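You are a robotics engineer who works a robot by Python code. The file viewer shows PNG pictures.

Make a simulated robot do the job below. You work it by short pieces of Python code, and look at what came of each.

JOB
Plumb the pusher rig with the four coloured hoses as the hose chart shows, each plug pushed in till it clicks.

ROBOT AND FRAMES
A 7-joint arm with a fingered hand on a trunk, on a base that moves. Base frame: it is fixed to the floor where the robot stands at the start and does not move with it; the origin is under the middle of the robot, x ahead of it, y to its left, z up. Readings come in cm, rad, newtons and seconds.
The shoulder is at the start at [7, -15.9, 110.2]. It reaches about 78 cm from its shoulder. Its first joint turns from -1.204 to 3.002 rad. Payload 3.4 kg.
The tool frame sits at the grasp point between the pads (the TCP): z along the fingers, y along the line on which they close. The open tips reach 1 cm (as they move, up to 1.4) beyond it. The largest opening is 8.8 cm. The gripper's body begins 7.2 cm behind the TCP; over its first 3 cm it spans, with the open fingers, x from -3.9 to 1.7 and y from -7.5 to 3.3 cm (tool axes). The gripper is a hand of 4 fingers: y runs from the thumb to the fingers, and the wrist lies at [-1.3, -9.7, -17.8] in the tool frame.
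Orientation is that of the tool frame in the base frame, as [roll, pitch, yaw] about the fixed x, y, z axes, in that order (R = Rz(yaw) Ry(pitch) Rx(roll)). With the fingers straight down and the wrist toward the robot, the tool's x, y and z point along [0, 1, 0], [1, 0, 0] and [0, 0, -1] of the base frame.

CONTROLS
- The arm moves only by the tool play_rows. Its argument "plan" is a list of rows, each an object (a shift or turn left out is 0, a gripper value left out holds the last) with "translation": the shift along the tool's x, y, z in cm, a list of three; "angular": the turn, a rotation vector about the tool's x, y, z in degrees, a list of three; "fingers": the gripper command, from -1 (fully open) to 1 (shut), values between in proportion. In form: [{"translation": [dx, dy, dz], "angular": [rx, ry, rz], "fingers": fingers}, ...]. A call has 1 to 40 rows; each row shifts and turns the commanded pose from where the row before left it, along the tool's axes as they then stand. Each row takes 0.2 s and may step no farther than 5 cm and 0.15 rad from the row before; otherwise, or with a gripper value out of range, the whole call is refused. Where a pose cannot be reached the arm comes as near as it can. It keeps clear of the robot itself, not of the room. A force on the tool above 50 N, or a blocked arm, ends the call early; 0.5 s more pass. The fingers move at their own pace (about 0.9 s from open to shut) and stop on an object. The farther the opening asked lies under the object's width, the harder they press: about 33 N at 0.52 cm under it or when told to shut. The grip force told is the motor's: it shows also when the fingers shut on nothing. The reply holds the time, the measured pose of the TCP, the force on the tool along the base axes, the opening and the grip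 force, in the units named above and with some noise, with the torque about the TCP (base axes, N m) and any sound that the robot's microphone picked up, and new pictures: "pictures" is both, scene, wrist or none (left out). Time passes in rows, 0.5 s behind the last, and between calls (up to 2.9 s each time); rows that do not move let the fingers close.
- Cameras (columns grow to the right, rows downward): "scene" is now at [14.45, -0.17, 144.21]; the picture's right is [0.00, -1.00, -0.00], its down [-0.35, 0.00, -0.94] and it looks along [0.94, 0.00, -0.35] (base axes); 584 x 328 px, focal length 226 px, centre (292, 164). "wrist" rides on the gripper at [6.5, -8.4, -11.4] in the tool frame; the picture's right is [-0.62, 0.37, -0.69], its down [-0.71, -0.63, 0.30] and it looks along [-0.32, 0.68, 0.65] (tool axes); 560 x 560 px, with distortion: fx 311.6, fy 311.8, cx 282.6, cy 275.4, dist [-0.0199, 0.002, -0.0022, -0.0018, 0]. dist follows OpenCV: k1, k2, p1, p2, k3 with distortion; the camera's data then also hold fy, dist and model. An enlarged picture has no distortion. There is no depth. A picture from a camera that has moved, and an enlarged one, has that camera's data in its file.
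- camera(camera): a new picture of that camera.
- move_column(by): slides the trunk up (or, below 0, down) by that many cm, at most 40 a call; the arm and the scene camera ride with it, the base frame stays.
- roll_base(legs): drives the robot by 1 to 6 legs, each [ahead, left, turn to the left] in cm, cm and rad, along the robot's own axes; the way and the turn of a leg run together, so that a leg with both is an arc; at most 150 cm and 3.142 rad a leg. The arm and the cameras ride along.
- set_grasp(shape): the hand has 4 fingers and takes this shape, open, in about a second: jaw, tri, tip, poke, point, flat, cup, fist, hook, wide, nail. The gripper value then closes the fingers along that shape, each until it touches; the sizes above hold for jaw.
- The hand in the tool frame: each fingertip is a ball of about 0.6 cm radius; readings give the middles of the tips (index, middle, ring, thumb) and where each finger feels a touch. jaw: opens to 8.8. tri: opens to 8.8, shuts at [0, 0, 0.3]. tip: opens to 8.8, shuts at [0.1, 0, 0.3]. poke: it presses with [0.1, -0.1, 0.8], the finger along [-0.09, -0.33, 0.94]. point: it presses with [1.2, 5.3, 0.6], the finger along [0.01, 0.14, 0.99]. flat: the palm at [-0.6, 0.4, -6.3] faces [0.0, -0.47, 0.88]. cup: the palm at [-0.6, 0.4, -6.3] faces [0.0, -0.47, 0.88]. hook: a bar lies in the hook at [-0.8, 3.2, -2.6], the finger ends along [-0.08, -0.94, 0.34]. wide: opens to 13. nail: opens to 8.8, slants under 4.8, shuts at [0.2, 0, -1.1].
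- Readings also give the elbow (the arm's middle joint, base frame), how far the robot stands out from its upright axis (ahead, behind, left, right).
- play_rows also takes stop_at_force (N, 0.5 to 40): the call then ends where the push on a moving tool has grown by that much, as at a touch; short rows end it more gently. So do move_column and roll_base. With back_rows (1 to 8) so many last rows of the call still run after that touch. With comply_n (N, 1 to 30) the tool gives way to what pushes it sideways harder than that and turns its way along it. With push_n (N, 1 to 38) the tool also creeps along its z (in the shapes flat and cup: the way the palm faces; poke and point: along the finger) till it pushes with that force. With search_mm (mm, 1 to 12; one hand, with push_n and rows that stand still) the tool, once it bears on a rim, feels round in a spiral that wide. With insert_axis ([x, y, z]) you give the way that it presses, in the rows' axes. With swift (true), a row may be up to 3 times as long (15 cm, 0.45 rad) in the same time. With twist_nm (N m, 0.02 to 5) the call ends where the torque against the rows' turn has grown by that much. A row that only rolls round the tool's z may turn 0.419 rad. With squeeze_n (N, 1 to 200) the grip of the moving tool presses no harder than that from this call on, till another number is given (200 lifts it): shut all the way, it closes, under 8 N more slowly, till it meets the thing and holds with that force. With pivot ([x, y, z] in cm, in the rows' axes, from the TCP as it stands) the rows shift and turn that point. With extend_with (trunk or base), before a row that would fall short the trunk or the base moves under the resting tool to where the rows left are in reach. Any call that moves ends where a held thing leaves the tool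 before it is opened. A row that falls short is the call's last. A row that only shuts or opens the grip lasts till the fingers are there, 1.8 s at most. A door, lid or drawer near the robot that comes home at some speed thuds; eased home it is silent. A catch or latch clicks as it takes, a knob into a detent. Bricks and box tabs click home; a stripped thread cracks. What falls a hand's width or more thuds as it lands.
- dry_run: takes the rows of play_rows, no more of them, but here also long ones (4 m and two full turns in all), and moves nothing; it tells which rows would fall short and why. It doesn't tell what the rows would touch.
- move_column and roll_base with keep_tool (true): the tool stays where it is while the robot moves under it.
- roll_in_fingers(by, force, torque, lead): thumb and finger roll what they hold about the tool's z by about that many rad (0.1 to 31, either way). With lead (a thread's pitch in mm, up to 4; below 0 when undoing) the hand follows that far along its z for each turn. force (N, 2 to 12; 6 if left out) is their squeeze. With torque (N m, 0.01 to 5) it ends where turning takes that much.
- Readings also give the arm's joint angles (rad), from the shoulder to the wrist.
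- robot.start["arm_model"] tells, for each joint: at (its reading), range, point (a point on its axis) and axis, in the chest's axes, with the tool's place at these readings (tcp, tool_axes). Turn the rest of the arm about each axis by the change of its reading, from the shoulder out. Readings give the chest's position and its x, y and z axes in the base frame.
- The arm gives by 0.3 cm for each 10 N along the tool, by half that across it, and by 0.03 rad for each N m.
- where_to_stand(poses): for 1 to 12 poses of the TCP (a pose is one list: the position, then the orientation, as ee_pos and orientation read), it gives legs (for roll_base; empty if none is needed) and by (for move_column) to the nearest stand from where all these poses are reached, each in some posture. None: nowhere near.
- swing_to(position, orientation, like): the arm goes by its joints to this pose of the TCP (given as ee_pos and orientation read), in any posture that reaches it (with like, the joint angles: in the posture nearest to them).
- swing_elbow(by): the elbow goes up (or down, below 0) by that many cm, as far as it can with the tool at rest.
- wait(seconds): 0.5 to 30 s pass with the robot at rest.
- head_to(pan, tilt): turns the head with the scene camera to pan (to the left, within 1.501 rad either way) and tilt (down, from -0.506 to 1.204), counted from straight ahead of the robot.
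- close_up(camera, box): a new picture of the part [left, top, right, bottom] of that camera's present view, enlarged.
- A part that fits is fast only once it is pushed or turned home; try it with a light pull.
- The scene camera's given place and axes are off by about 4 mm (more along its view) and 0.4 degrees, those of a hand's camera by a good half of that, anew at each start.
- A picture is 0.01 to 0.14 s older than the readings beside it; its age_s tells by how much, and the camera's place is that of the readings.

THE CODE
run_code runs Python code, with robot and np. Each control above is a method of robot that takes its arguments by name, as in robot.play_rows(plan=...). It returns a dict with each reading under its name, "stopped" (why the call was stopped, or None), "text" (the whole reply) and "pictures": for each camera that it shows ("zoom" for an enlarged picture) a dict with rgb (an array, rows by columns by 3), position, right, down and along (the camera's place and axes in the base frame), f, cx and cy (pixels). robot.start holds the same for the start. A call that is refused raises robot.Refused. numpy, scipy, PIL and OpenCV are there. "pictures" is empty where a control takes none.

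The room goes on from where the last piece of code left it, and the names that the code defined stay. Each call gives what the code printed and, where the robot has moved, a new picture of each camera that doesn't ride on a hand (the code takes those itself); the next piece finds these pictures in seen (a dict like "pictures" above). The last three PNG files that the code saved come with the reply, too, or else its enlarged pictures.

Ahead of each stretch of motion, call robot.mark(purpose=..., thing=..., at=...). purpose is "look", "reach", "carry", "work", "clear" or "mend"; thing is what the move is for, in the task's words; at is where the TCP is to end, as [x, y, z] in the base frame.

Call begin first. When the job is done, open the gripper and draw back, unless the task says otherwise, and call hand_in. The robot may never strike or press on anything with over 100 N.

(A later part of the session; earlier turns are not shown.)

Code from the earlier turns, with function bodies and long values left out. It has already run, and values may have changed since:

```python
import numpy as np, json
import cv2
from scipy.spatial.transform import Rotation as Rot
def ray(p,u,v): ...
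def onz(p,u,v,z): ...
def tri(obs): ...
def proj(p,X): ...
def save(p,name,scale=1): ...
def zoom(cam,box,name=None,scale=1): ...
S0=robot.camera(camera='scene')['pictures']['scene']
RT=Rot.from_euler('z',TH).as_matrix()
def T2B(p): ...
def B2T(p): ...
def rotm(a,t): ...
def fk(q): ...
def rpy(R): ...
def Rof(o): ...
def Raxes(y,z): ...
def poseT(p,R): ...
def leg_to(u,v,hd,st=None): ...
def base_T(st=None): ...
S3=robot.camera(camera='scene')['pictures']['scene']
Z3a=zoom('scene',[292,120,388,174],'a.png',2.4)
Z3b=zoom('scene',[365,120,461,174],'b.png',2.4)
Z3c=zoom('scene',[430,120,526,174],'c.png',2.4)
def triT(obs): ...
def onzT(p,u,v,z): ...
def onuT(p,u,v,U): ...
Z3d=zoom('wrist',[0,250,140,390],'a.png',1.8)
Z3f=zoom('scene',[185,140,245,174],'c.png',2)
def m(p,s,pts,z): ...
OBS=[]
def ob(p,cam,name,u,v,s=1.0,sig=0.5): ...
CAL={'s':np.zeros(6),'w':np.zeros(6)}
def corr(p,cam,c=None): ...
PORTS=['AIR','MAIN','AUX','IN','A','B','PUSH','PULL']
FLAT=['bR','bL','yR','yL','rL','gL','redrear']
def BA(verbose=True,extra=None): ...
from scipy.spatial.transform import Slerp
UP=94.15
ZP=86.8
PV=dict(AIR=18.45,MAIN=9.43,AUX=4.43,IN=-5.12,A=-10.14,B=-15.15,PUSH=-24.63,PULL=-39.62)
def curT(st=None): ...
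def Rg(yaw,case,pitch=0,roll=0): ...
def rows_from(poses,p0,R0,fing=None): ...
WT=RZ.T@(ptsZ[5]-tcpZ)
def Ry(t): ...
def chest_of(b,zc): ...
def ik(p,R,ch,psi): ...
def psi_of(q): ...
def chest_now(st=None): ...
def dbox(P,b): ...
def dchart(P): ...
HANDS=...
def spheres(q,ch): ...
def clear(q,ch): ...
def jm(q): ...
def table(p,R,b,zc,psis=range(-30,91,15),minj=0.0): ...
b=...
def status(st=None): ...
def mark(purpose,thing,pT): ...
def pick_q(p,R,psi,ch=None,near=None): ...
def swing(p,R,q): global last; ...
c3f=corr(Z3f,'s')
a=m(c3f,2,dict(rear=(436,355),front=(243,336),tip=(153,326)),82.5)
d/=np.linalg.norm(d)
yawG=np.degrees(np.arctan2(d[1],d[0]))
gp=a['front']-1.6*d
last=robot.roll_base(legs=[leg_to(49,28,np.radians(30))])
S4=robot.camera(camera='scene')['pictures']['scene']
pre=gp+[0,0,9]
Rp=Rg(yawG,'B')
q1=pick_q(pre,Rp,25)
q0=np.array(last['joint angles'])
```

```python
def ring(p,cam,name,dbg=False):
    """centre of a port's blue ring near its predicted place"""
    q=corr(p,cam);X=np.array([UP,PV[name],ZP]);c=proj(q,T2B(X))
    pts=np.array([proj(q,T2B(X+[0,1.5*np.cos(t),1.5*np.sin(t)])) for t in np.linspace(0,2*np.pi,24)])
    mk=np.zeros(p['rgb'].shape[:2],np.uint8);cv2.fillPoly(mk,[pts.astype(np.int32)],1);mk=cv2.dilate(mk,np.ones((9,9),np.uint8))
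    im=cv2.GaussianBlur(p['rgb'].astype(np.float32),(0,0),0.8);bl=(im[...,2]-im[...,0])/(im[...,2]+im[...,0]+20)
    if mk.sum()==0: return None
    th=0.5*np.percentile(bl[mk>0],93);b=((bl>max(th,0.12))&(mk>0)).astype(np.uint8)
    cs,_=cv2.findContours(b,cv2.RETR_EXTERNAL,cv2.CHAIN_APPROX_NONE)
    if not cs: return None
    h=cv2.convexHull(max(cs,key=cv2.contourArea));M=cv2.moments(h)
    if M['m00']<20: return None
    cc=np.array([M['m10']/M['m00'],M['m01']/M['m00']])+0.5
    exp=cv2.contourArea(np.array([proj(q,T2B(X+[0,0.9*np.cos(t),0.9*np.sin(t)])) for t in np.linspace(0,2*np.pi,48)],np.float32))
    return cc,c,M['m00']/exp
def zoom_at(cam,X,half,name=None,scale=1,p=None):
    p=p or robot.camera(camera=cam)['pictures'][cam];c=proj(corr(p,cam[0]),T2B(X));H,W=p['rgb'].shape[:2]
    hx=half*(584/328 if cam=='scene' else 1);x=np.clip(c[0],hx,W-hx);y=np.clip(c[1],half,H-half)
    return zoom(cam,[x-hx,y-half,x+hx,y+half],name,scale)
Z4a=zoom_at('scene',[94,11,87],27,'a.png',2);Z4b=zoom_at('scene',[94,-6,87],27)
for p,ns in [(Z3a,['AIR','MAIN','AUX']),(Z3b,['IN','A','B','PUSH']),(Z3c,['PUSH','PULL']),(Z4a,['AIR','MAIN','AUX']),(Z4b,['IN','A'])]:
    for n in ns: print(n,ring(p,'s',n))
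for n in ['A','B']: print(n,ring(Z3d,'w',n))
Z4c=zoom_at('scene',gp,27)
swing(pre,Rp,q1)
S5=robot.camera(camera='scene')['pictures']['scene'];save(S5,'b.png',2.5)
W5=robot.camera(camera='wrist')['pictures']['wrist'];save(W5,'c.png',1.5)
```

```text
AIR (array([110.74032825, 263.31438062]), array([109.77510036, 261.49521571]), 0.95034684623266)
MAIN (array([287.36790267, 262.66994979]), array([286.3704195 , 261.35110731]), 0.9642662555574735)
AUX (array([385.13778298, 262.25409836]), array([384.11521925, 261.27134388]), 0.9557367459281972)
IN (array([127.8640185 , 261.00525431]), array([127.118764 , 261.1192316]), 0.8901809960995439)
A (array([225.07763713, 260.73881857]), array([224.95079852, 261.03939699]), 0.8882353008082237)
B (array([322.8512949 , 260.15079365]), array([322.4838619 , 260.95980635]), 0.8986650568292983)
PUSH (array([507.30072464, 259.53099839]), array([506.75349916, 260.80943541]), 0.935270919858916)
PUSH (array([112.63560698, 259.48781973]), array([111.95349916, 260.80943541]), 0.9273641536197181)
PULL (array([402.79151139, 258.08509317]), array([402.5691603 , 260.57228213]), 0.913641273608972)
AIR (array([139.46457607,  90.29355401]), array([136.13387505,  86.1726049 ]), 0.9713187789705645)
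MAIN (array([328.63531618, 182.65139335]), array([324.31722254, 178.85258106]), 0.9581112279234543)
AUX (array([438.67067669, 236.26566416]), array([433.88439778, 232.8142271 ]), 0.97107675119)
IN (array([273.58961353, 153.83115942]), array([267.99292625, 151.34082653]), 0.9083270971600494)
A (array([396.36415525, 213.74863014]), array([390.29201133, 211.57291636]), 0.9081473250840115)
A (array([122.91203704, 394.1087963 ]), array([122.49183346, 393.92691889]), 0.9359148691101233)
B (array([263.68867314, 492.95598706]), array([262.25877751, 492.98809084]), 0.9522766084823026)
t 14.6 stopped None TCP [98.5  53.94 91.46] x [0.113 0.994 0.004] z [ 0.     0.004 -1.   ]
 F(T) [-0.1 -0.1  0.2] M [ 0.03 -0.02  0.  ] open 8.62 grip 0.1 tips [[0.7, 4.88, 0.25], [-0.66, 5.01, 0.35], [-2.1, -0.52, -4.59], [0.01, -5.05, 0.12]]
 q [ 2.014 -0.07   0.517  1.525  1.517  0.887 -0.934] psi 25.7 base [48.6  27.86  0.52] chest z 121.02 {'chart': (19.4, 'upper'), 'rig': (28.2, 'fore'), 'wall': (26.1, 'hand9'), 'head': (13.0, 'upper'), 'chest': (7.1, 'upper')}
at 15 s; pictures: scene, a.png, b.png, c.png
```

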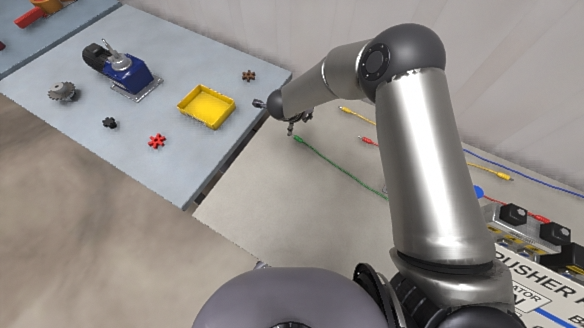

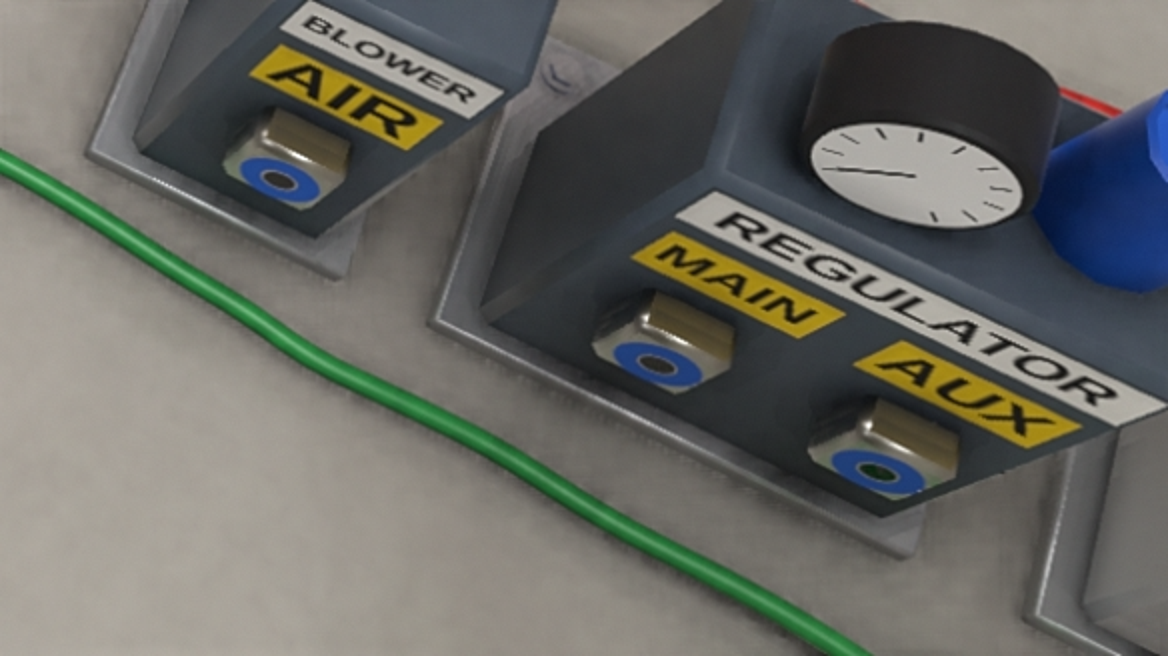

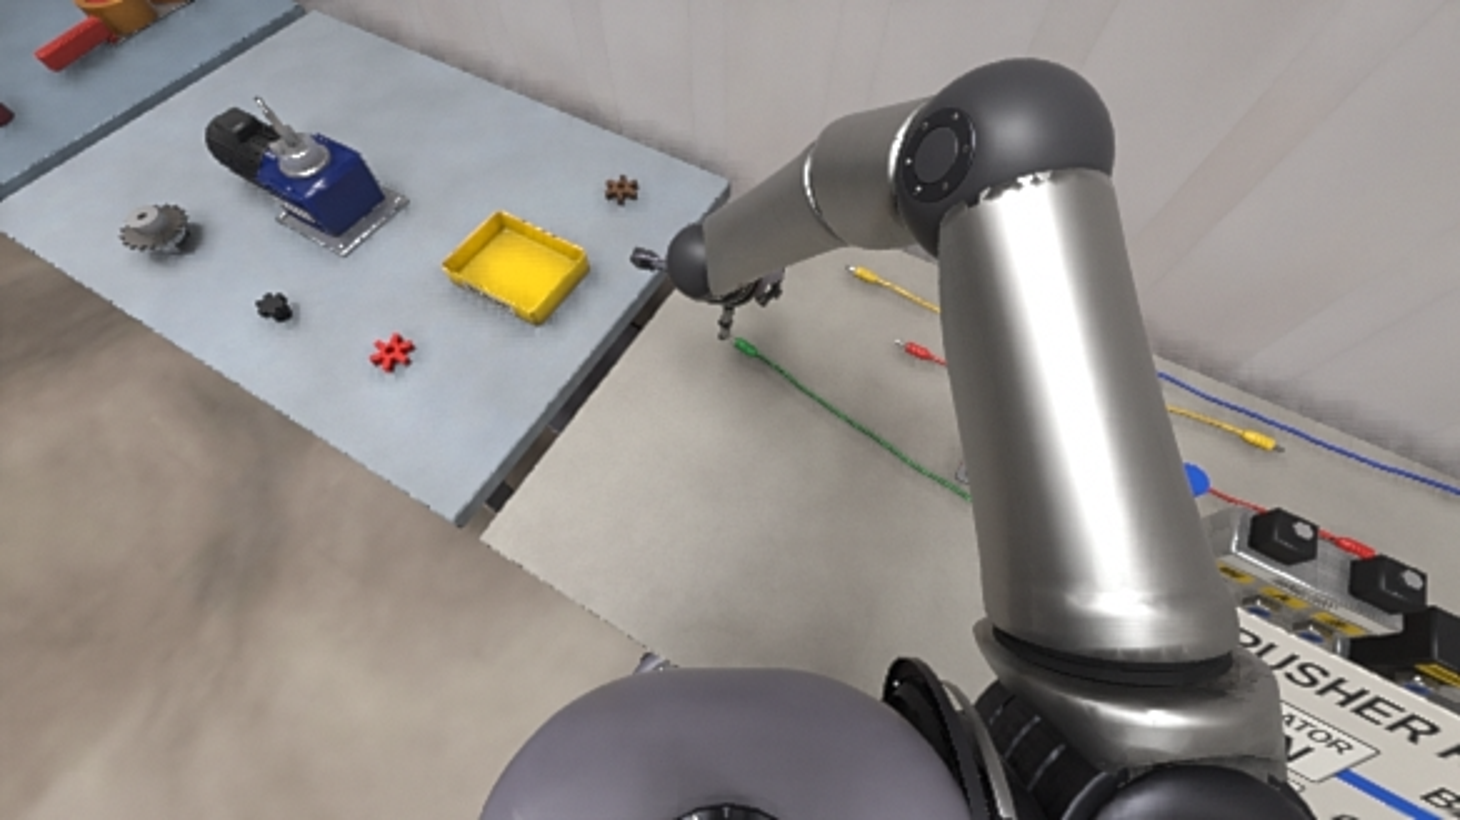

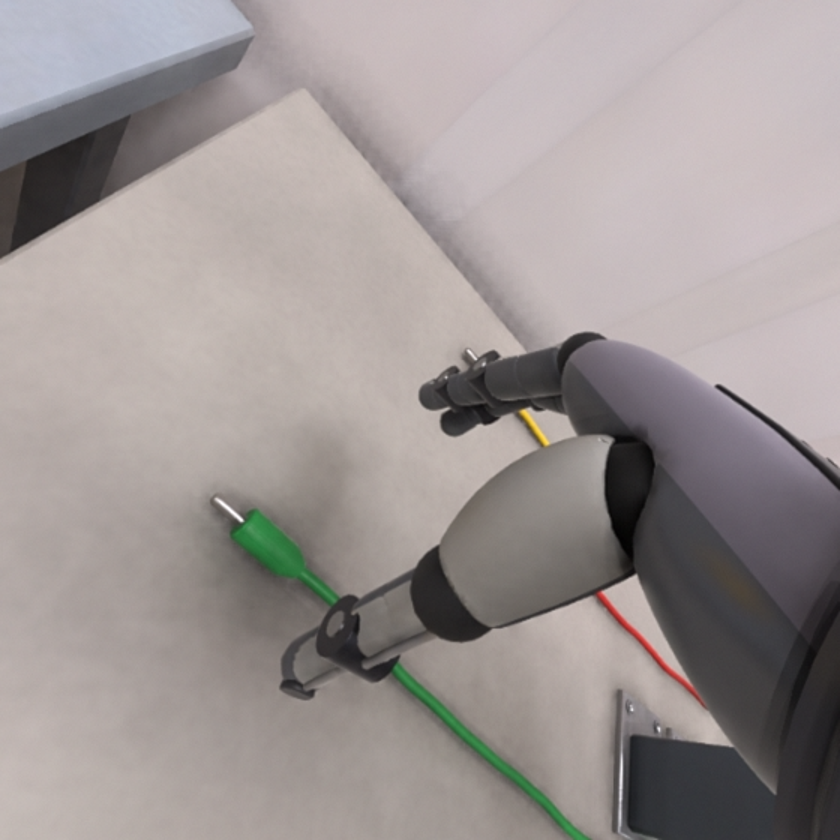

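```python
Z5a=zoom('wrist',[125,310,225,410],'a.png',1.8)
Z5b=zoom('scene',[245,80,335,150],'b.png',2.2)
Z5c=zoom('wrist',[170,220,420,470],'c.png',1.8)
```

```text
at 15 s; pictures: a.png, b.png, c.png
```

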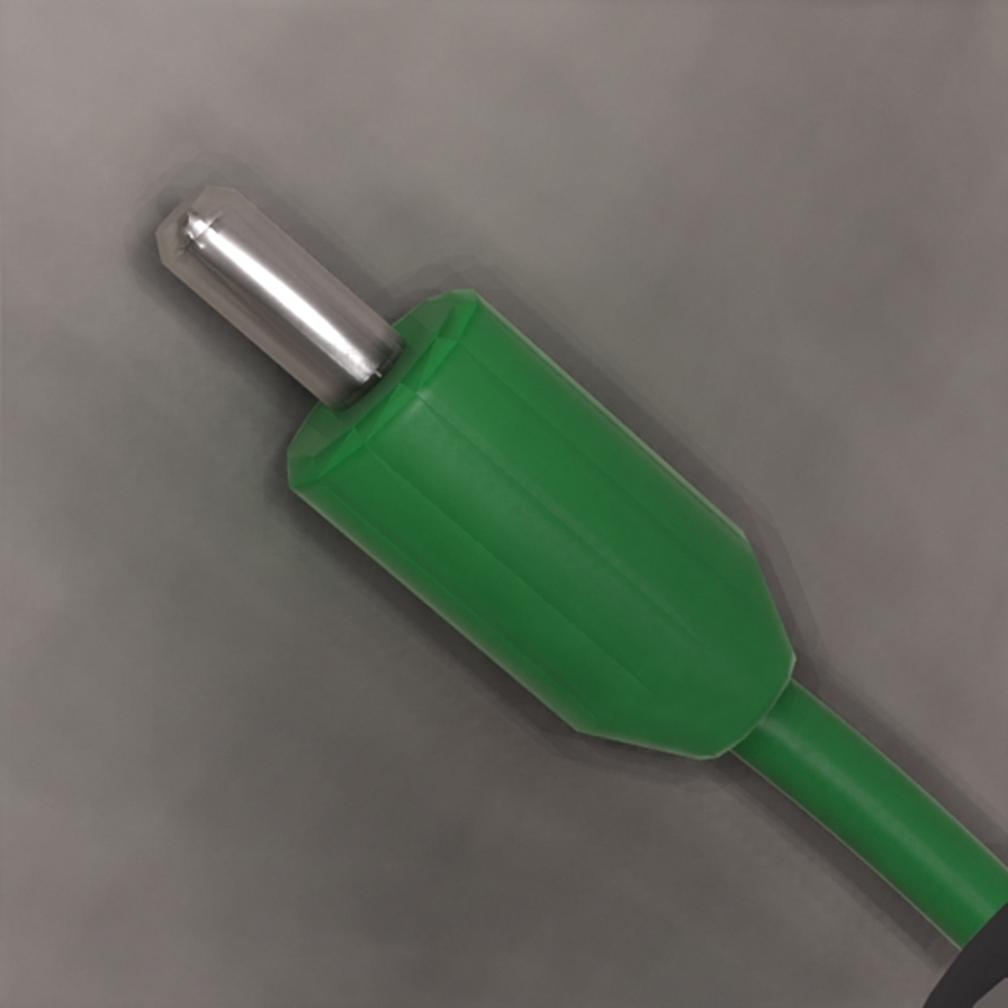

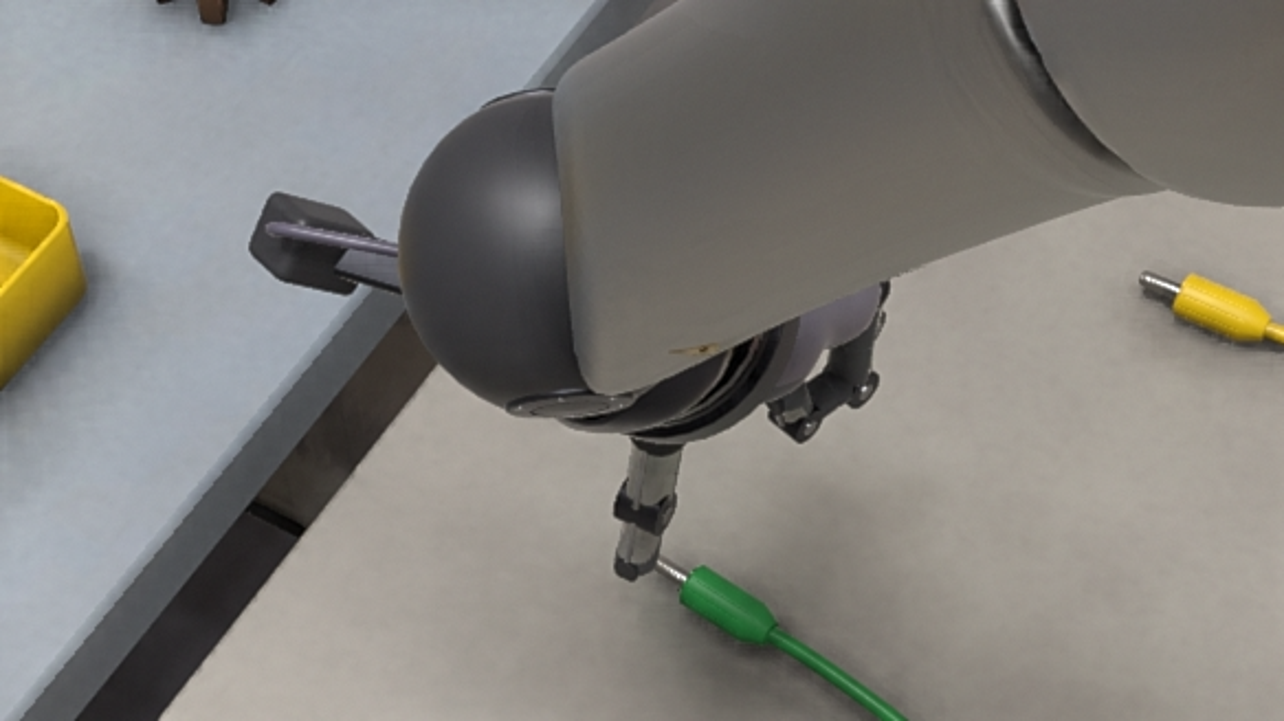

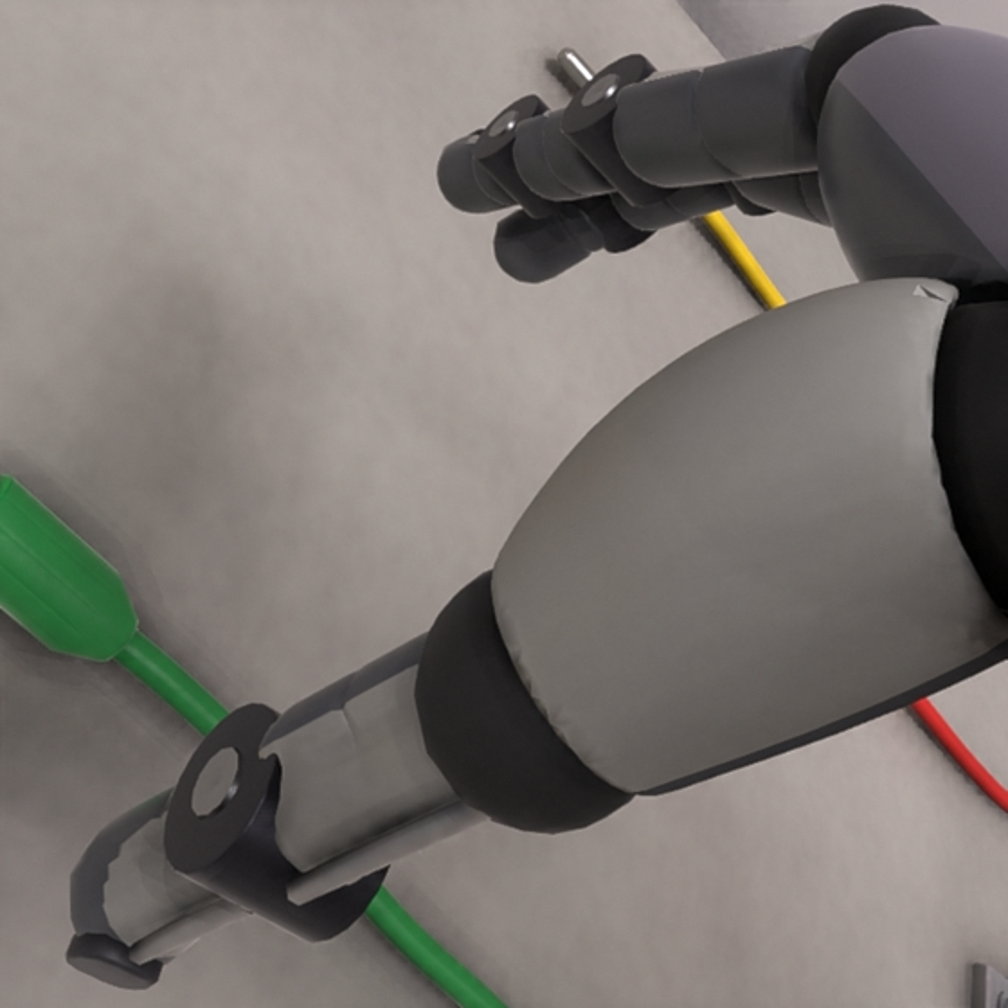

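```python
p5,R5=curT()
for c in (np.zeros(6),CAL['w']):
    print([ (proj(corr(Z5c,'w',c),T2B(p5+R5@t))*1.8).round(0) for t in last['fingertips']])
print([ (proj(corr(Z5b,'s'),T2B(p5+R5@t))*2.2).round(0) for t in last['fingertips']],proj(corr(Z5b,'s'),T2B(p5+R5@[6.5,-8.4,-11.4]))*2.2,proj(corr(Z5b,'s'),T2B(p5+R5@WT))*2.2)
OBS[:]=[o for o in OBS if not (o[2] in PORTS and any(o[0] is z for z in (Z3a,Z3b,Z3c,Z3d)))]
def add_rings(p,cam,ns):
    for n in ns:
        r_=ring(p,cam,n)
        if r_ is not None and 0.8<r_[2]<1.15: ob(p,cam,n,*r_[0],1,0.5);print(n,(r_[0]-r_[1]).round(1),round(r_[2],2))
        else: print('skip',n,r_)
for p,ns in [(Z3a,['AIR','MAIN','AUX']),(Z3b,['IN','A','B','PUSH']),(Z3c,['PULL']),(Z4a,['AIR','MAIN','AUX']),(Z4b,['IN','A'])]: add_rings(p,'s',ns)
add_rings(Z3d,'w',['A','B'])
ob(Z5a,'w','gLtip',188,220,1.8,3);ob(Z3f,'s','gLtip',156,326,2,1.5)
ob(Z5a,'w','gLrear',757,705,1.8,3);ob(Z3f,'s','gLrear',438,355,2,1.5);ob(Z5b,'s','gLrear',770,632,2.2,1.5)
ob(W5,'w','tbl',304,89,1.5,0.7);ob(S4,'s','tbl',756,191,2.5,0.6);ob(S3,'s','tbl',130+568/11.68,70+302/11.68,1,0.3)
ob(S4,'s','tfl',479,540,2.5,0.8)
ob(Z5c,'w','yLtip',565,53,1.8,2);ob(Z5b,'s','yLtip',1143,280,2.2,1.5);ob(S0,'s','yLtip',210+(133/1.5-292)*60/328,215+(198/1.5-164)*60/328,1,0.3)
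FLAT+=['gLtip','gLrear','yLtip']
XT=BA(extra=lambda X,cal:[(X['tbl'][2]-X['tfl'][2])/0.1])
```

```text
[array([484., 168.]), array([536., 229.]), array([802., 528.]), array([177., 832.])]
[array([491., 170.]), array([545., 232.]), array([827., 548.]), array([174., 868.])]
[array([809., 332.]), array([846., 352.]), array([792., 386.]), array([637., 549.])] [356.74326957 250.58917632] [557.55607049 250.8979079 ]
AIR [1.  1.8] 0.95
MAIN [1.  1.3] 0.96
AUX [1. 1.] 0.96
IN [ 0.7 -0.1] 0.89
A [ 0.1 -0.3] 0.89
B [ 0.4 -0.8] 0.9
PUSH [ 0.5 -1.3] 0.94
PULL [ 0.2 -2.5] 0.91
AIR [3.3 4.1] 0.97
MAIN [4.3 3.8] 0.96
AUX [4.8 3.5] 0.97
IN [5.6 2.5] 0.91
A [6.1 2.2] 0.91
A [0.4 0.2] 0.94
B [ 1.4 -0. ] 0.95
cost 19.848542702704517 200
s [ 0.1  -0.   -0.07] [ 0.28  0.36 -0.27]
w [ 0.03 -0.29  0.64] [-0.06  0.02  0.03]
U,Zp,slope,zt [ 9.4343e+01  8.6986e+01 -7.0000e-03  8.1996e+01] [0.103 0.142 0.002 0.147]
A [ 94.41 -10.1   86.99]
AIR [94.22 18.42 86.99]
AUX [94.31  4.42 86.99]
B [ 94.44 -15.11  86.99]
IN [94.38 -5.1  86.99]
MAIN [94.28  9.41 86.99]
PULL [ 94.6  -39.56  86.98]
PUSH [ 94.5  -24.58  86.99]
bL [124.39  18.82  82.79]
bR [124.58 -36.17  82.82]
ctl [ 81.78   7.45 108.41]
ctr [ 81.86 -34.3  108.45]
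foot [ 85.97 -34.6   82.11]
gL [98.39 53.93 82.8 ]
gLrear [98.16 52.06 82.82]
gLtip [98.72 57.02 82.8 ]
nut1 [98.62 -5.56 97.09]
nut2 [ 98.7  -14.58  97.01]
rL [110.08  32.99  82.79]
redrear [110.3  -20.13  82.8 ]
tbl [126.56  68.38  81.95]
tfl [58.96 67.85 81.97]
tfr [ 59.59 -51.38  81.99]
yL [118.85  44.96  82.79]
yLtip [118.69  47.88  82.79]
yR [119.72 -10.14  82.8 ]
at 15 s; pictures: none, as the robot has not moved
```

```python
from scipy.interpolate import PchipInterpolator, CubicSpline
from scipy.spatial.transform import RotationSpline
ZT=82.0;ZP=87.0;UP=94.35
def path(wps,start=None,vmax=3.0,wmax=0.11,minrows=2,ease=True):
    """smooth poses through waypoints [(p,R),...] in the table frame"""
    p0,R0=start or curT();Ps=np.array([p0]+[np.array(w[0],float) for w in wps]);Rs=Rot.from_matrix([R0]+[w[1] for w in wps])
    seg=np.array([max(np.linalg.norm(Ps[i+1]-Ps[i])/vmax,(Rs[i].inv()*Rs[i+1]).magnitude()/wmax,0.3) for i in range(len(wps))]);t=np.r_[0,np.cumsum(seg)]
    fp=PchipInterpolator(t,Ps) if len(wps)>1 else (lambda s:Ps[0]+np.outer(s/t[-1],Ps[1]-Ps[0]));fr=Slerp(t,Rs)
    n=max(minrows,int(np.ceil(t[-1]+(1.5 if ease else 0))))
    while True:
        w=np.ones(n)
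        if ease and n>=3: w[0]=0.55;w[-1]=0.4
        if ease and n>=6: w[1]=0.9;w[-2]=0.75
        s=np.minimum(np.cumsum(w)/w.sum()*t[-1],t[-1]);P_=fp(s);R_=fr(s)
        dp=np.linalg.norm(np.diff(np.vstack([p0,P_]),axis=0),axis=1);Ra=Rot.concatenate([Rs[0],R_]);dr=(Ra[:-1].inv()*Ra[1:]).magnitude()
        if dp.max()<4.9 and dr.max()<0.147: break
        n+=1
    return [(P_[i],R_[i].as_matrix()) for i in range(n)]
def sim(poses,q0=None,ch=None,psi=None,every=3,show=True):
    """follow poses with least joint motion (or a given psi schedule)"""
    q=np.array(last['joint angles']) if q0 is None else q0;ch=ch or chest_now();worst={};out=[];big=0
    for i,(p,R) in enumerate(poses):
        ps=psi_of(q);c=[]
        for d in ([0] if psi is not None else np.radians(np.arange(-12,12.1,1.0))):
            c+=ik(p,R,ch,np.radians(psi[i]) if psi is not None else ps+d)
        if not c: print('  row',i,'no solution',p.round(1));return out
        qn=min(c,key=lambda x:np.linalg.norm(x-q));st=np.abs(qn-q).max();big=max(big,st);q=qn;out.append(q);cl=clear(q,ch)
        for k,v in cl.items():
            if k not in worst or v[0]<worst[k][0]: worst[k]=(*v,i)
        if show and (i%every==every-1 or i==len(poses)-1 or st>0.5): print('  ',i,p.round(1),q.round(2),'psi',round(np.degrees(psi_of(q))),'step',round(st,2),'jm',round(jm(q),2),'chart',cl['chart'],'rig',cl['rig'])
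    print('  worst',worst,'max step',round(big,2),'min jm',round(min(jm(x) for x in out),2));return out
def mkrows(poses,fingers=None,f0=None):
    n=len(poses);fs=None
    if fingers is not None: fs=[fingers]*n if np.isscalar(fingers) else list(fingers)
    return rows_from(poses,*curT(),fs)
def dry(poses):
    d=robot.dry_run(plan=mkrows(poses));print('dry:',d['text'].split('\n')[0]);return d
def play(poses,fingers=None,**kw):
    global last
    last=robot.play_rows(plan=mkrows(poses,fingers),**kw);status();return last
def rows(plan,**kw):
    global last
    last=robot.play_rows(plan=plan,**kw);status();return last
HANDS[0]=([6.8,-9.0,-12.0],1.7);HANDS[6]=([-1.3,-9.7,-17.8],4.0)
d=XT['gLtip']-XT['gLrear'];d[2]=0;d/=np.linalg.norm(d);gp=XT['gLrear']+1.9*d;yawG=np.degrees(np.arctan2(d[1],d[0]));print(gp,yawG)
ps=path([([gp[0],gp[1],84.6],Rg(yawG,'B'))],vmax=2.2);print(len(ps));sim(ps)
play(ps,fingers=0.25)
Z6=zoom('wrist',[150,240,350,440],'a.png',1.8)
```

```text
[98.37270721 53.94936077 82.82416044] 83.45356385868573
5
   2 [98.4 53.9 87. ] [ 1.9  -0.1   0.47  1.45  1.45  0.86 -0.87] psi 25 step 0.05 jm 0.3 chart (19.1, 'upper') rig (26.3, 'fore')
   4 [98.4 53.9 84.6] [ 1.83 -0.12  0.45  1.4   1.43  0.84 -0.84] psi 25 step 0.02 jm 0.28 chart (18.9, 'upper') rig (25.4, 'fore')
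  worst {'chart': (18.9, 'upper', 4), 'rig': (25.4, 'fore', 4), 'wall': (26.0, 'hand9', 0), 'head': (13.1, 'upper', 0), 'chest': (6.6, 'upper', 4)} max step 0.05 min jm 0.28
t 16.2 stopped None TCP [98.29 54.06 84.65] x [ 0.112  0.994 -0.004] z [ 0.004 -0.004 -1.   ]
 F(T) [0.5 0.3 0. ] M [-0.06  0.02  0.  ] open 2.98 grip 0.1 tips [[0.63, 2.13, 0.35], [-0.67, 2.06, 0.29], [-2.11, -0.59, -4.65], [0.01, -2.02, 0.32]]
 q [ 1.826 -0.129  0.452  1.396  1.429  0.852 -0.848] psi 25.2 base [48.6  27.86  0.52] chest z 121.02 {'chart': (19.0, 'upper'), 'rig': (25.5, 'fore'), 'wall': (26.2, 'hand9'), 'head': (13.8, 'upper'), 'chest': (6.5, 'upper')}
  * joints allow a turn about the tool's z of : [1.047, -2.618]
at 16 s; pictures: scene, a.png
```

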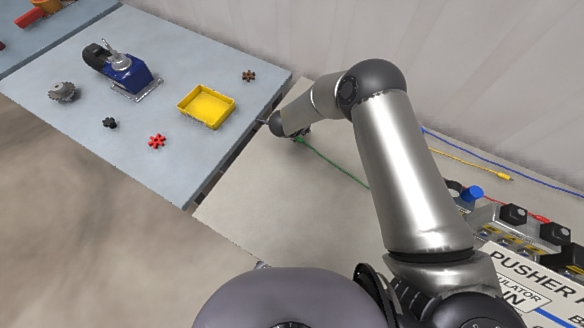

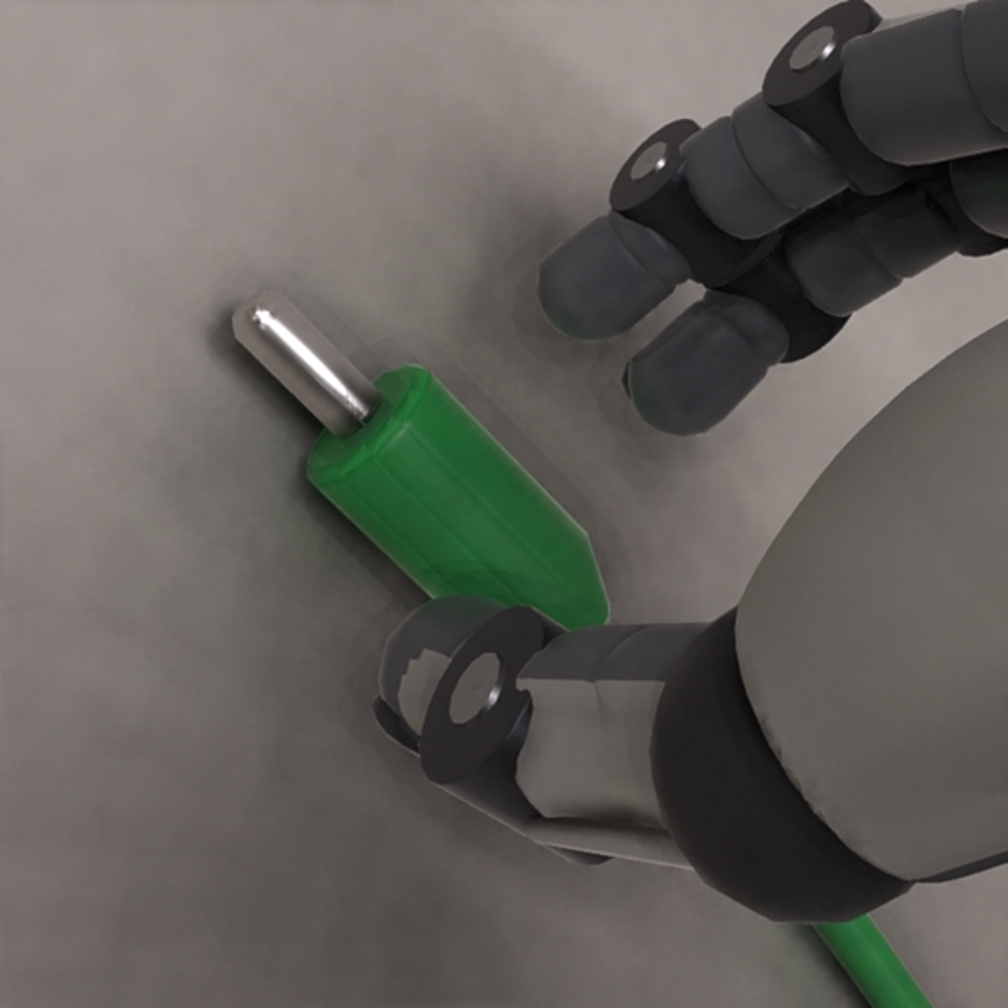

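```python
c6=corr(Z6,'w');print(m(c6,1.8,dict(tip=(250,308),face=(362,418)),82.8))
print(triT([(c6,250/1.8,308/1.8),(corr(Z5a,'w'),188/1.8,220/1.8)]))
p6,R6=curT();print([ (proj(c6,T2B(p6+R6@t))*1.8).round(0) for t in last['fingertips']])
ps=path([([gp[0],gp[1],83.4],Rg(yawG,'B'))],vmax=0.7,ease=False)
ps+=[(np.array([gp[0],gp[1],z]),Rg(yawG,'B')) for z in np.arange(83.25,82.3,-0.15)]
play(ps,stop_at_force=2.5)
Z7=zoom('wrist',[150,240,350,440],'a.png',1.8)
```

```text
{'tip': array([98.87493915, 57.06166052, 82.8       ]), 'face': array([98.68785349, 55.48973838, 82.8       ])}
(array([98.56, 57.17, 83.3 ]), [0.06, 0.06])
[array([593., 307.]), array([672., 395.]), array([1112.,  638.]), array([447., 687.])]
t 18.2 stopped stopped in row 7: the force on the tool changed by as much as was asked; the commanded pose now lies on the row's line, as far along as the tool got TCP [98.29 53.98 83.01] x [0.117 0.993 0.002] z [-0.003  0.002 -1.   ]
 F(T) [-0.1 -1.2  0.3] M [-0.02 -0.02  0.  ] open 3.16 grip 0.0 tips [[0.74, 2.2, 0.29], [-0.69, 2.27, 0.34], [-2.17, -0.58, -4.61], [0.0, -2.34, 0.27]]
 q [ 1.777 -0.134  0.442  1.354  1.415  0.84  -0.836] psi 25.6 base [48.6  27.86  0.52] chest z 121.02 {'chart': (18.8, 'upper'), 'rig': (24.8, 'fore'), 'wall': (26.2, 'hand9'), 'head': (14.0, 'upper'), 'chest': (6.5, 'upper')}
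  * joints allow a turn about the tool's z of : [1.047, -2.618]
  * stopped in row 7 : the force on the tool changed by as much as was asked; the commanded pose now lies on the row's line, as far along as the tool got
at 18 s; pictures: scene, a.png
```

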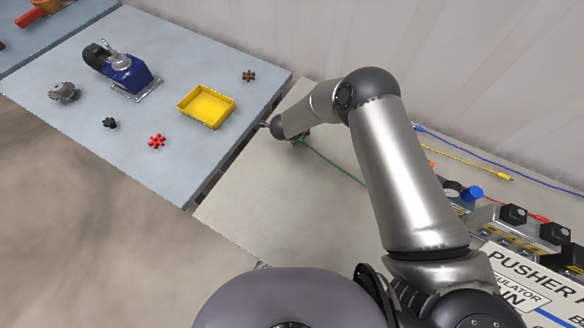

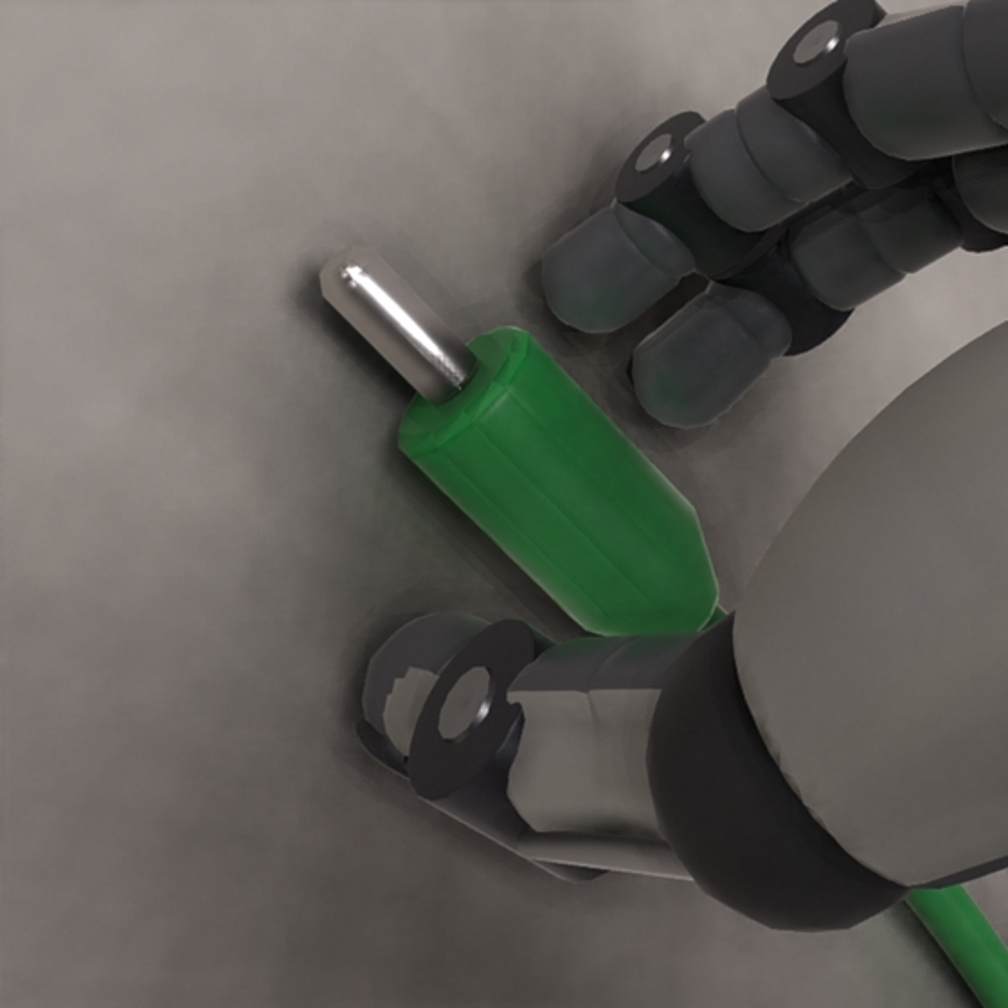

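```python
TIPOBS=[]
def tipob(p,cam,st,k,u,v,s,sig=0.08):
    pp,R=curT(st);TIPOBS.append((p,cam,pp+R@st['fingertips'][k],u/s,v/s,sig))
tipob(Z7,'w',last,0,597,278,1.8);tipob(Z7,'w',last,1,685,375,1.8);tipob(Z7,'w',last,3,432,685,1.8,0.12)
def extra(X,cal):
    r=[(X['tbl'][2]-X['tfl'][2])/0.1,(X['gL'][2]-82.8)/0.08]
    for p,cam,Xt,u,v,sig in TIPOBS:
        q=corr(p,cam,cal[cam]);d=np.linalg.norm(T2B(Xt)-q['position']);r+=list((proj(q,T2B(Xt))-[u,v])/(p['f']*sig/d))
    return r
ob(Z6,'w','gLtip',250,308,1.8,3);ob(Z7,'w','gLtip',340,268,1.8,3)
XT=BA(extra=extra)
p7,R7=curT()
for k,v in m(corr(Z7,'w'),1.8,dict(tip=(340,268),face=(462,383)),82.8).items(): print(k,(R7.T@(v-p7)).round(2))
```

```text
cost 23.765335261209167 211
s [ 0.15  0.08 -0.03] [ 0.28  0.32 -0.27]
w [-0.05 -0.09  0.7 ] [ 0.08 -0.02  0.09]
U,Zp,slope,zt [ 9.4288e+01  8.6913e+01 -7.0000e-03  8.1965e+01] [0.09  0.114 0.002 0.082]
A [ 94.36 -10.1   86.91]
AIR [94.17 18.41 86.91]
AUX [94.26  4.41 86.91]
B [ 94.39 -15.1   86.91]
IN [94.32 -5.1  86.91]
MAIN [94.22  9.4  86.91]
PULL [ 94.55 -39.52  86.91]
PUSH [ 94.45 -24.56  86.91]
bL [124.3   18.84  82.76]
bR [124.48 -36.09  82.79]
ctl [ 81.72   7.44 108.35]
ctr [ 81.82 -34.3  108.35]
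foot [ 85.95 -34.55  82.03]
gL [98.29 53.9  82.78]
gLrear [98.05 52.05 82.78]
gLtip [98.64 57.   82.79]
nut1 [98.56 -5.58 96.98]
nut2 [ 98.64 -14.59  96.91]
rL [109.98  32.98  82.76]
redrear [110.22 -20.09  82.76]
tbl [126.43  68.35  81.9 ]
tfl [58.89 67.83 81.93]
tfr [ 59.51 -51.33  81.95]
yL [118.74  44.96  82.76]
yLtip [118.56  47.86  82.75]
yR [119.63 -10.11  82.77]
tip [3.02 0.04 0.22]
face [1.43 0.1  0.21]
at 18 s; pictures: none, as the robot has not moved
```

```python
rows([{'translation':[-0.12,0.08,-0.06],'fingers':0.45},{'fingers':1.0}],squeeze_n=10)
rows([{'fingers':1.0},{'fingers':1.0}],squeeze_n=30)
Z8=zoom('wrist',[170,250,310,390],'a.png',1.8)
```

```text
t 19.8 stopped None TCP [98.41 53.89 83.15] x [0.117 0.993 0.002] z [-0.003  0.002 -1.   ]
 F(T) [ 0.6 -0.7  0.5] M [0.01 0.01 0.  ] open 1.19 grip 10.5 tips [[0.64, 1.21, 0.25], [-0.76, 1.16, 0.35], [-2.08, -0.58, -4.93], [0.09, -1.16, 0.17]]
 q [ 1.78  -0.131  0.44   1.363  1.412  0.838 -0.831] psi 25.5 base [48.6  27.86  0.52] chest z 121.02 {'chart': (18.8, 'upper'), 'rig': (24.7, 'fore'), 'wall': (26.2, 'hand9'), 'head': (14.0, 'upper'), 'chest': (6.5, 'upper')}
  * touch : [[0.72, 0.77, 0.32], [-0.7, 0.77, 0.31], None, [0.0, -0.79, 0.18]]
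  * joints allow a turn about the tool's z of : [1.047, -2.618]
t 20.8 stopped None TCP [98.4  53.9  83.15] x [0.117 0.993 0.002] z [-0.003  0.002 -1.   ]
 F(T) [-0.  -0.1 -0.1] M [ 0.02 -0.01 -0.04] open 0.84 grip 29.9 tips [[0.69, 1.06, 0.37], [-0.59, 0.99, 0.28], [-2.08, -0.55, -5.39], [0.18, -1.07, 0.23]]
 q [ 1.78  -0.131  0.44   1.363  1.412  0.838 -0.831] psi 25.5 base [48.6  27.86  0.52] chest z 121.02 {'chart': (18.8, 'upper'), 'rig': (24.7, 'fore'), 'wall': (26.2, 'hand9'), 'head': (14.0, 'upper'), 'chest': (6.5, 'upper')}
  * mean force : [-0.03, -0.29, -0.17]
  * touch : [[0.67, 0.76, 0.23], [-0.61, 0.71, 0.33], None, [0.2, -0.87, 0.22]]
  * joints allow a turn about the tool's z of : [1.047, -2.618]
at 21 s; pictures: scene, a.png
```

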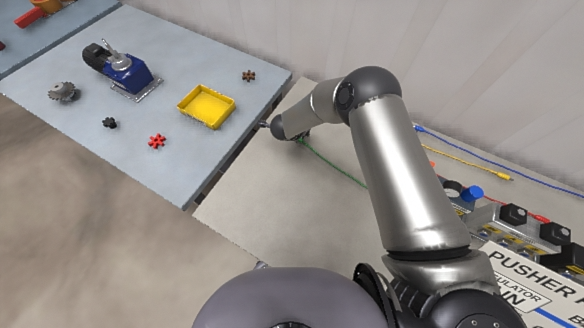

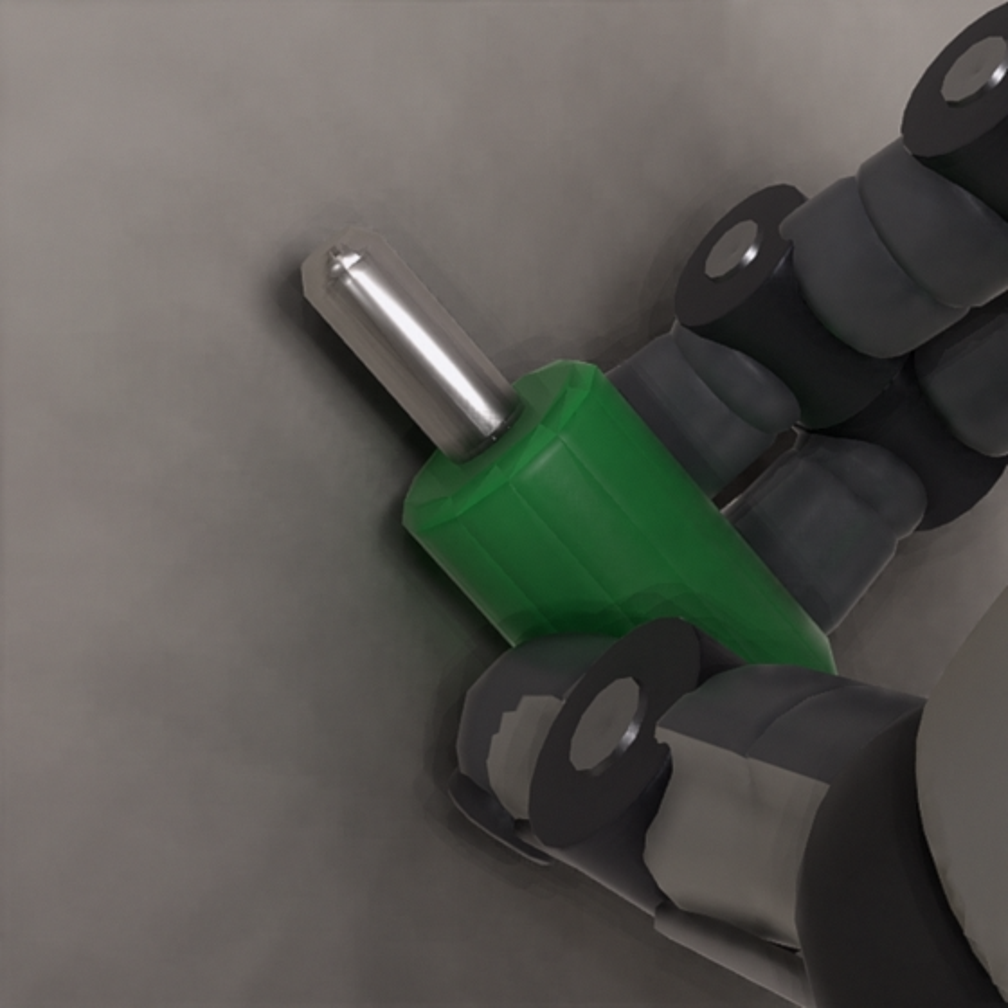

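```python
p8,R8=curT()
wps=[(p8+[0,0,6],Rg(yawG,'B')),([92,57.5,107],Rg(80,'B',20)),([87.5,59,121],Rg(75,'B',38))]
ps=path(wps,vmax=3.0);print(len(ps));qs=sim(ps);d=dry(ps)
```

```text
15
   2 [98.4 53.9 90.3] [ 2.   -0.07  0.5   1.53  1.48  0.86 -0.87] psi 25 step 0.09 jm 0.33 chart (19.3, 'upper') rig (27.6, 'fore')
   5 [95.8 55.5 98.5] [ 2.24 -0.01  0.59  1.75  1.48  0.86 -0.73] psi 26 step 0.07 jm 0.39 chart (19.5, 'upper') rig (30.1, 'hand2')
   8 [ 92.1  57.4 106.6] [ 2.45  0.03  0.71  1.88  1.54  0.88 -0.62] psi 25 step 0.07 jm 0.43 chart (19.5, 'upper') rig (33.5, 'hand2')
   11 [ 89.4  58.5 115. ] [ 2.63  0.1   0.83  1.96  1.59  0.93 -0.51] psi 25 step 0.06 jm 0.33 chart (19.5, 'upper') rig (34.8, 'upper')
   14 [ 87.5  59.  121. ] [ 2.74  0.15  0.91  1.98  1.62  0.98 -0.45] psi 25 step 0.02 jm 0.23 chart (19.5, 'upper') rig (34.8, 'upper')
  worst {'chart': (18.9, 'upper', 0), 'rig': (25.4, 'fore', 0), 'wall': (26.1, 'hand9', 0), 'head': (5.8, 'upper', 14), 'chest': (6.7, 'upper', 0)} max step 0.09 min jm 0.23
dry: every row is in reach
at 21 s; pictures: scene
```

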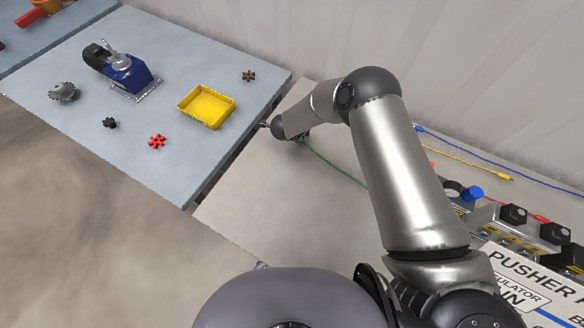

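```python
mark('carry','green hose, plug for REGULATOR AUX',[92.7,4.4,87.2])
play(ps)
def look(sn='a.png',wn='b.png'):
    S=robot.camera(camera='scene')['pictures']['scene'];W=robot.camera(camera='wrist')['pictures']['wrist']
    if sn: save(S,sn,2.5)
    if wn: save(W,wn,1.6)
    return S,W
S9,W9=look()
Z9=zoom('wrist',[170,250,310,390],'c.png',1.8)
```

```text
t 25.4 stopped None TCP [ 87.44  59.05 120.84] x [0.205 0.762 0.614] z [ 0.155  0.594 -0.789]
 F(T) [ 0.   0.2 -0.1] M [ 0.02 -0.01 -0.02] open 0.59 grip 29.8 tips [[1.1, 0.71, 0.23], [-0.59, 0.99, 0.28], [-2.21, -0.38, -5.53], [0.11, -1.2, 0.21]]
 q [ 2.709  0.164  0.937  1.97   1.607  1.012 -0.454] psi 27.1 base [48.6  27.86  0.52] chest z 120.96 {'chart': (19.6, 'upper'), 'rig': (34.9, 'upper'), 'wall': (37.8, 'hand9'), 'head': (6.5, 'upper'), 'chest': (9.3, 'upper')}
  * touch : [[1.07, 0.64, 0.17], [-0.54, 0.66, 0.25], None, [0.11, -0.81, 0.18]]
  * joints allow a turn about the tool's z of : [4.712, -5.061]
at 26 s; pictures: scene, a.png, b.png, c.png
```

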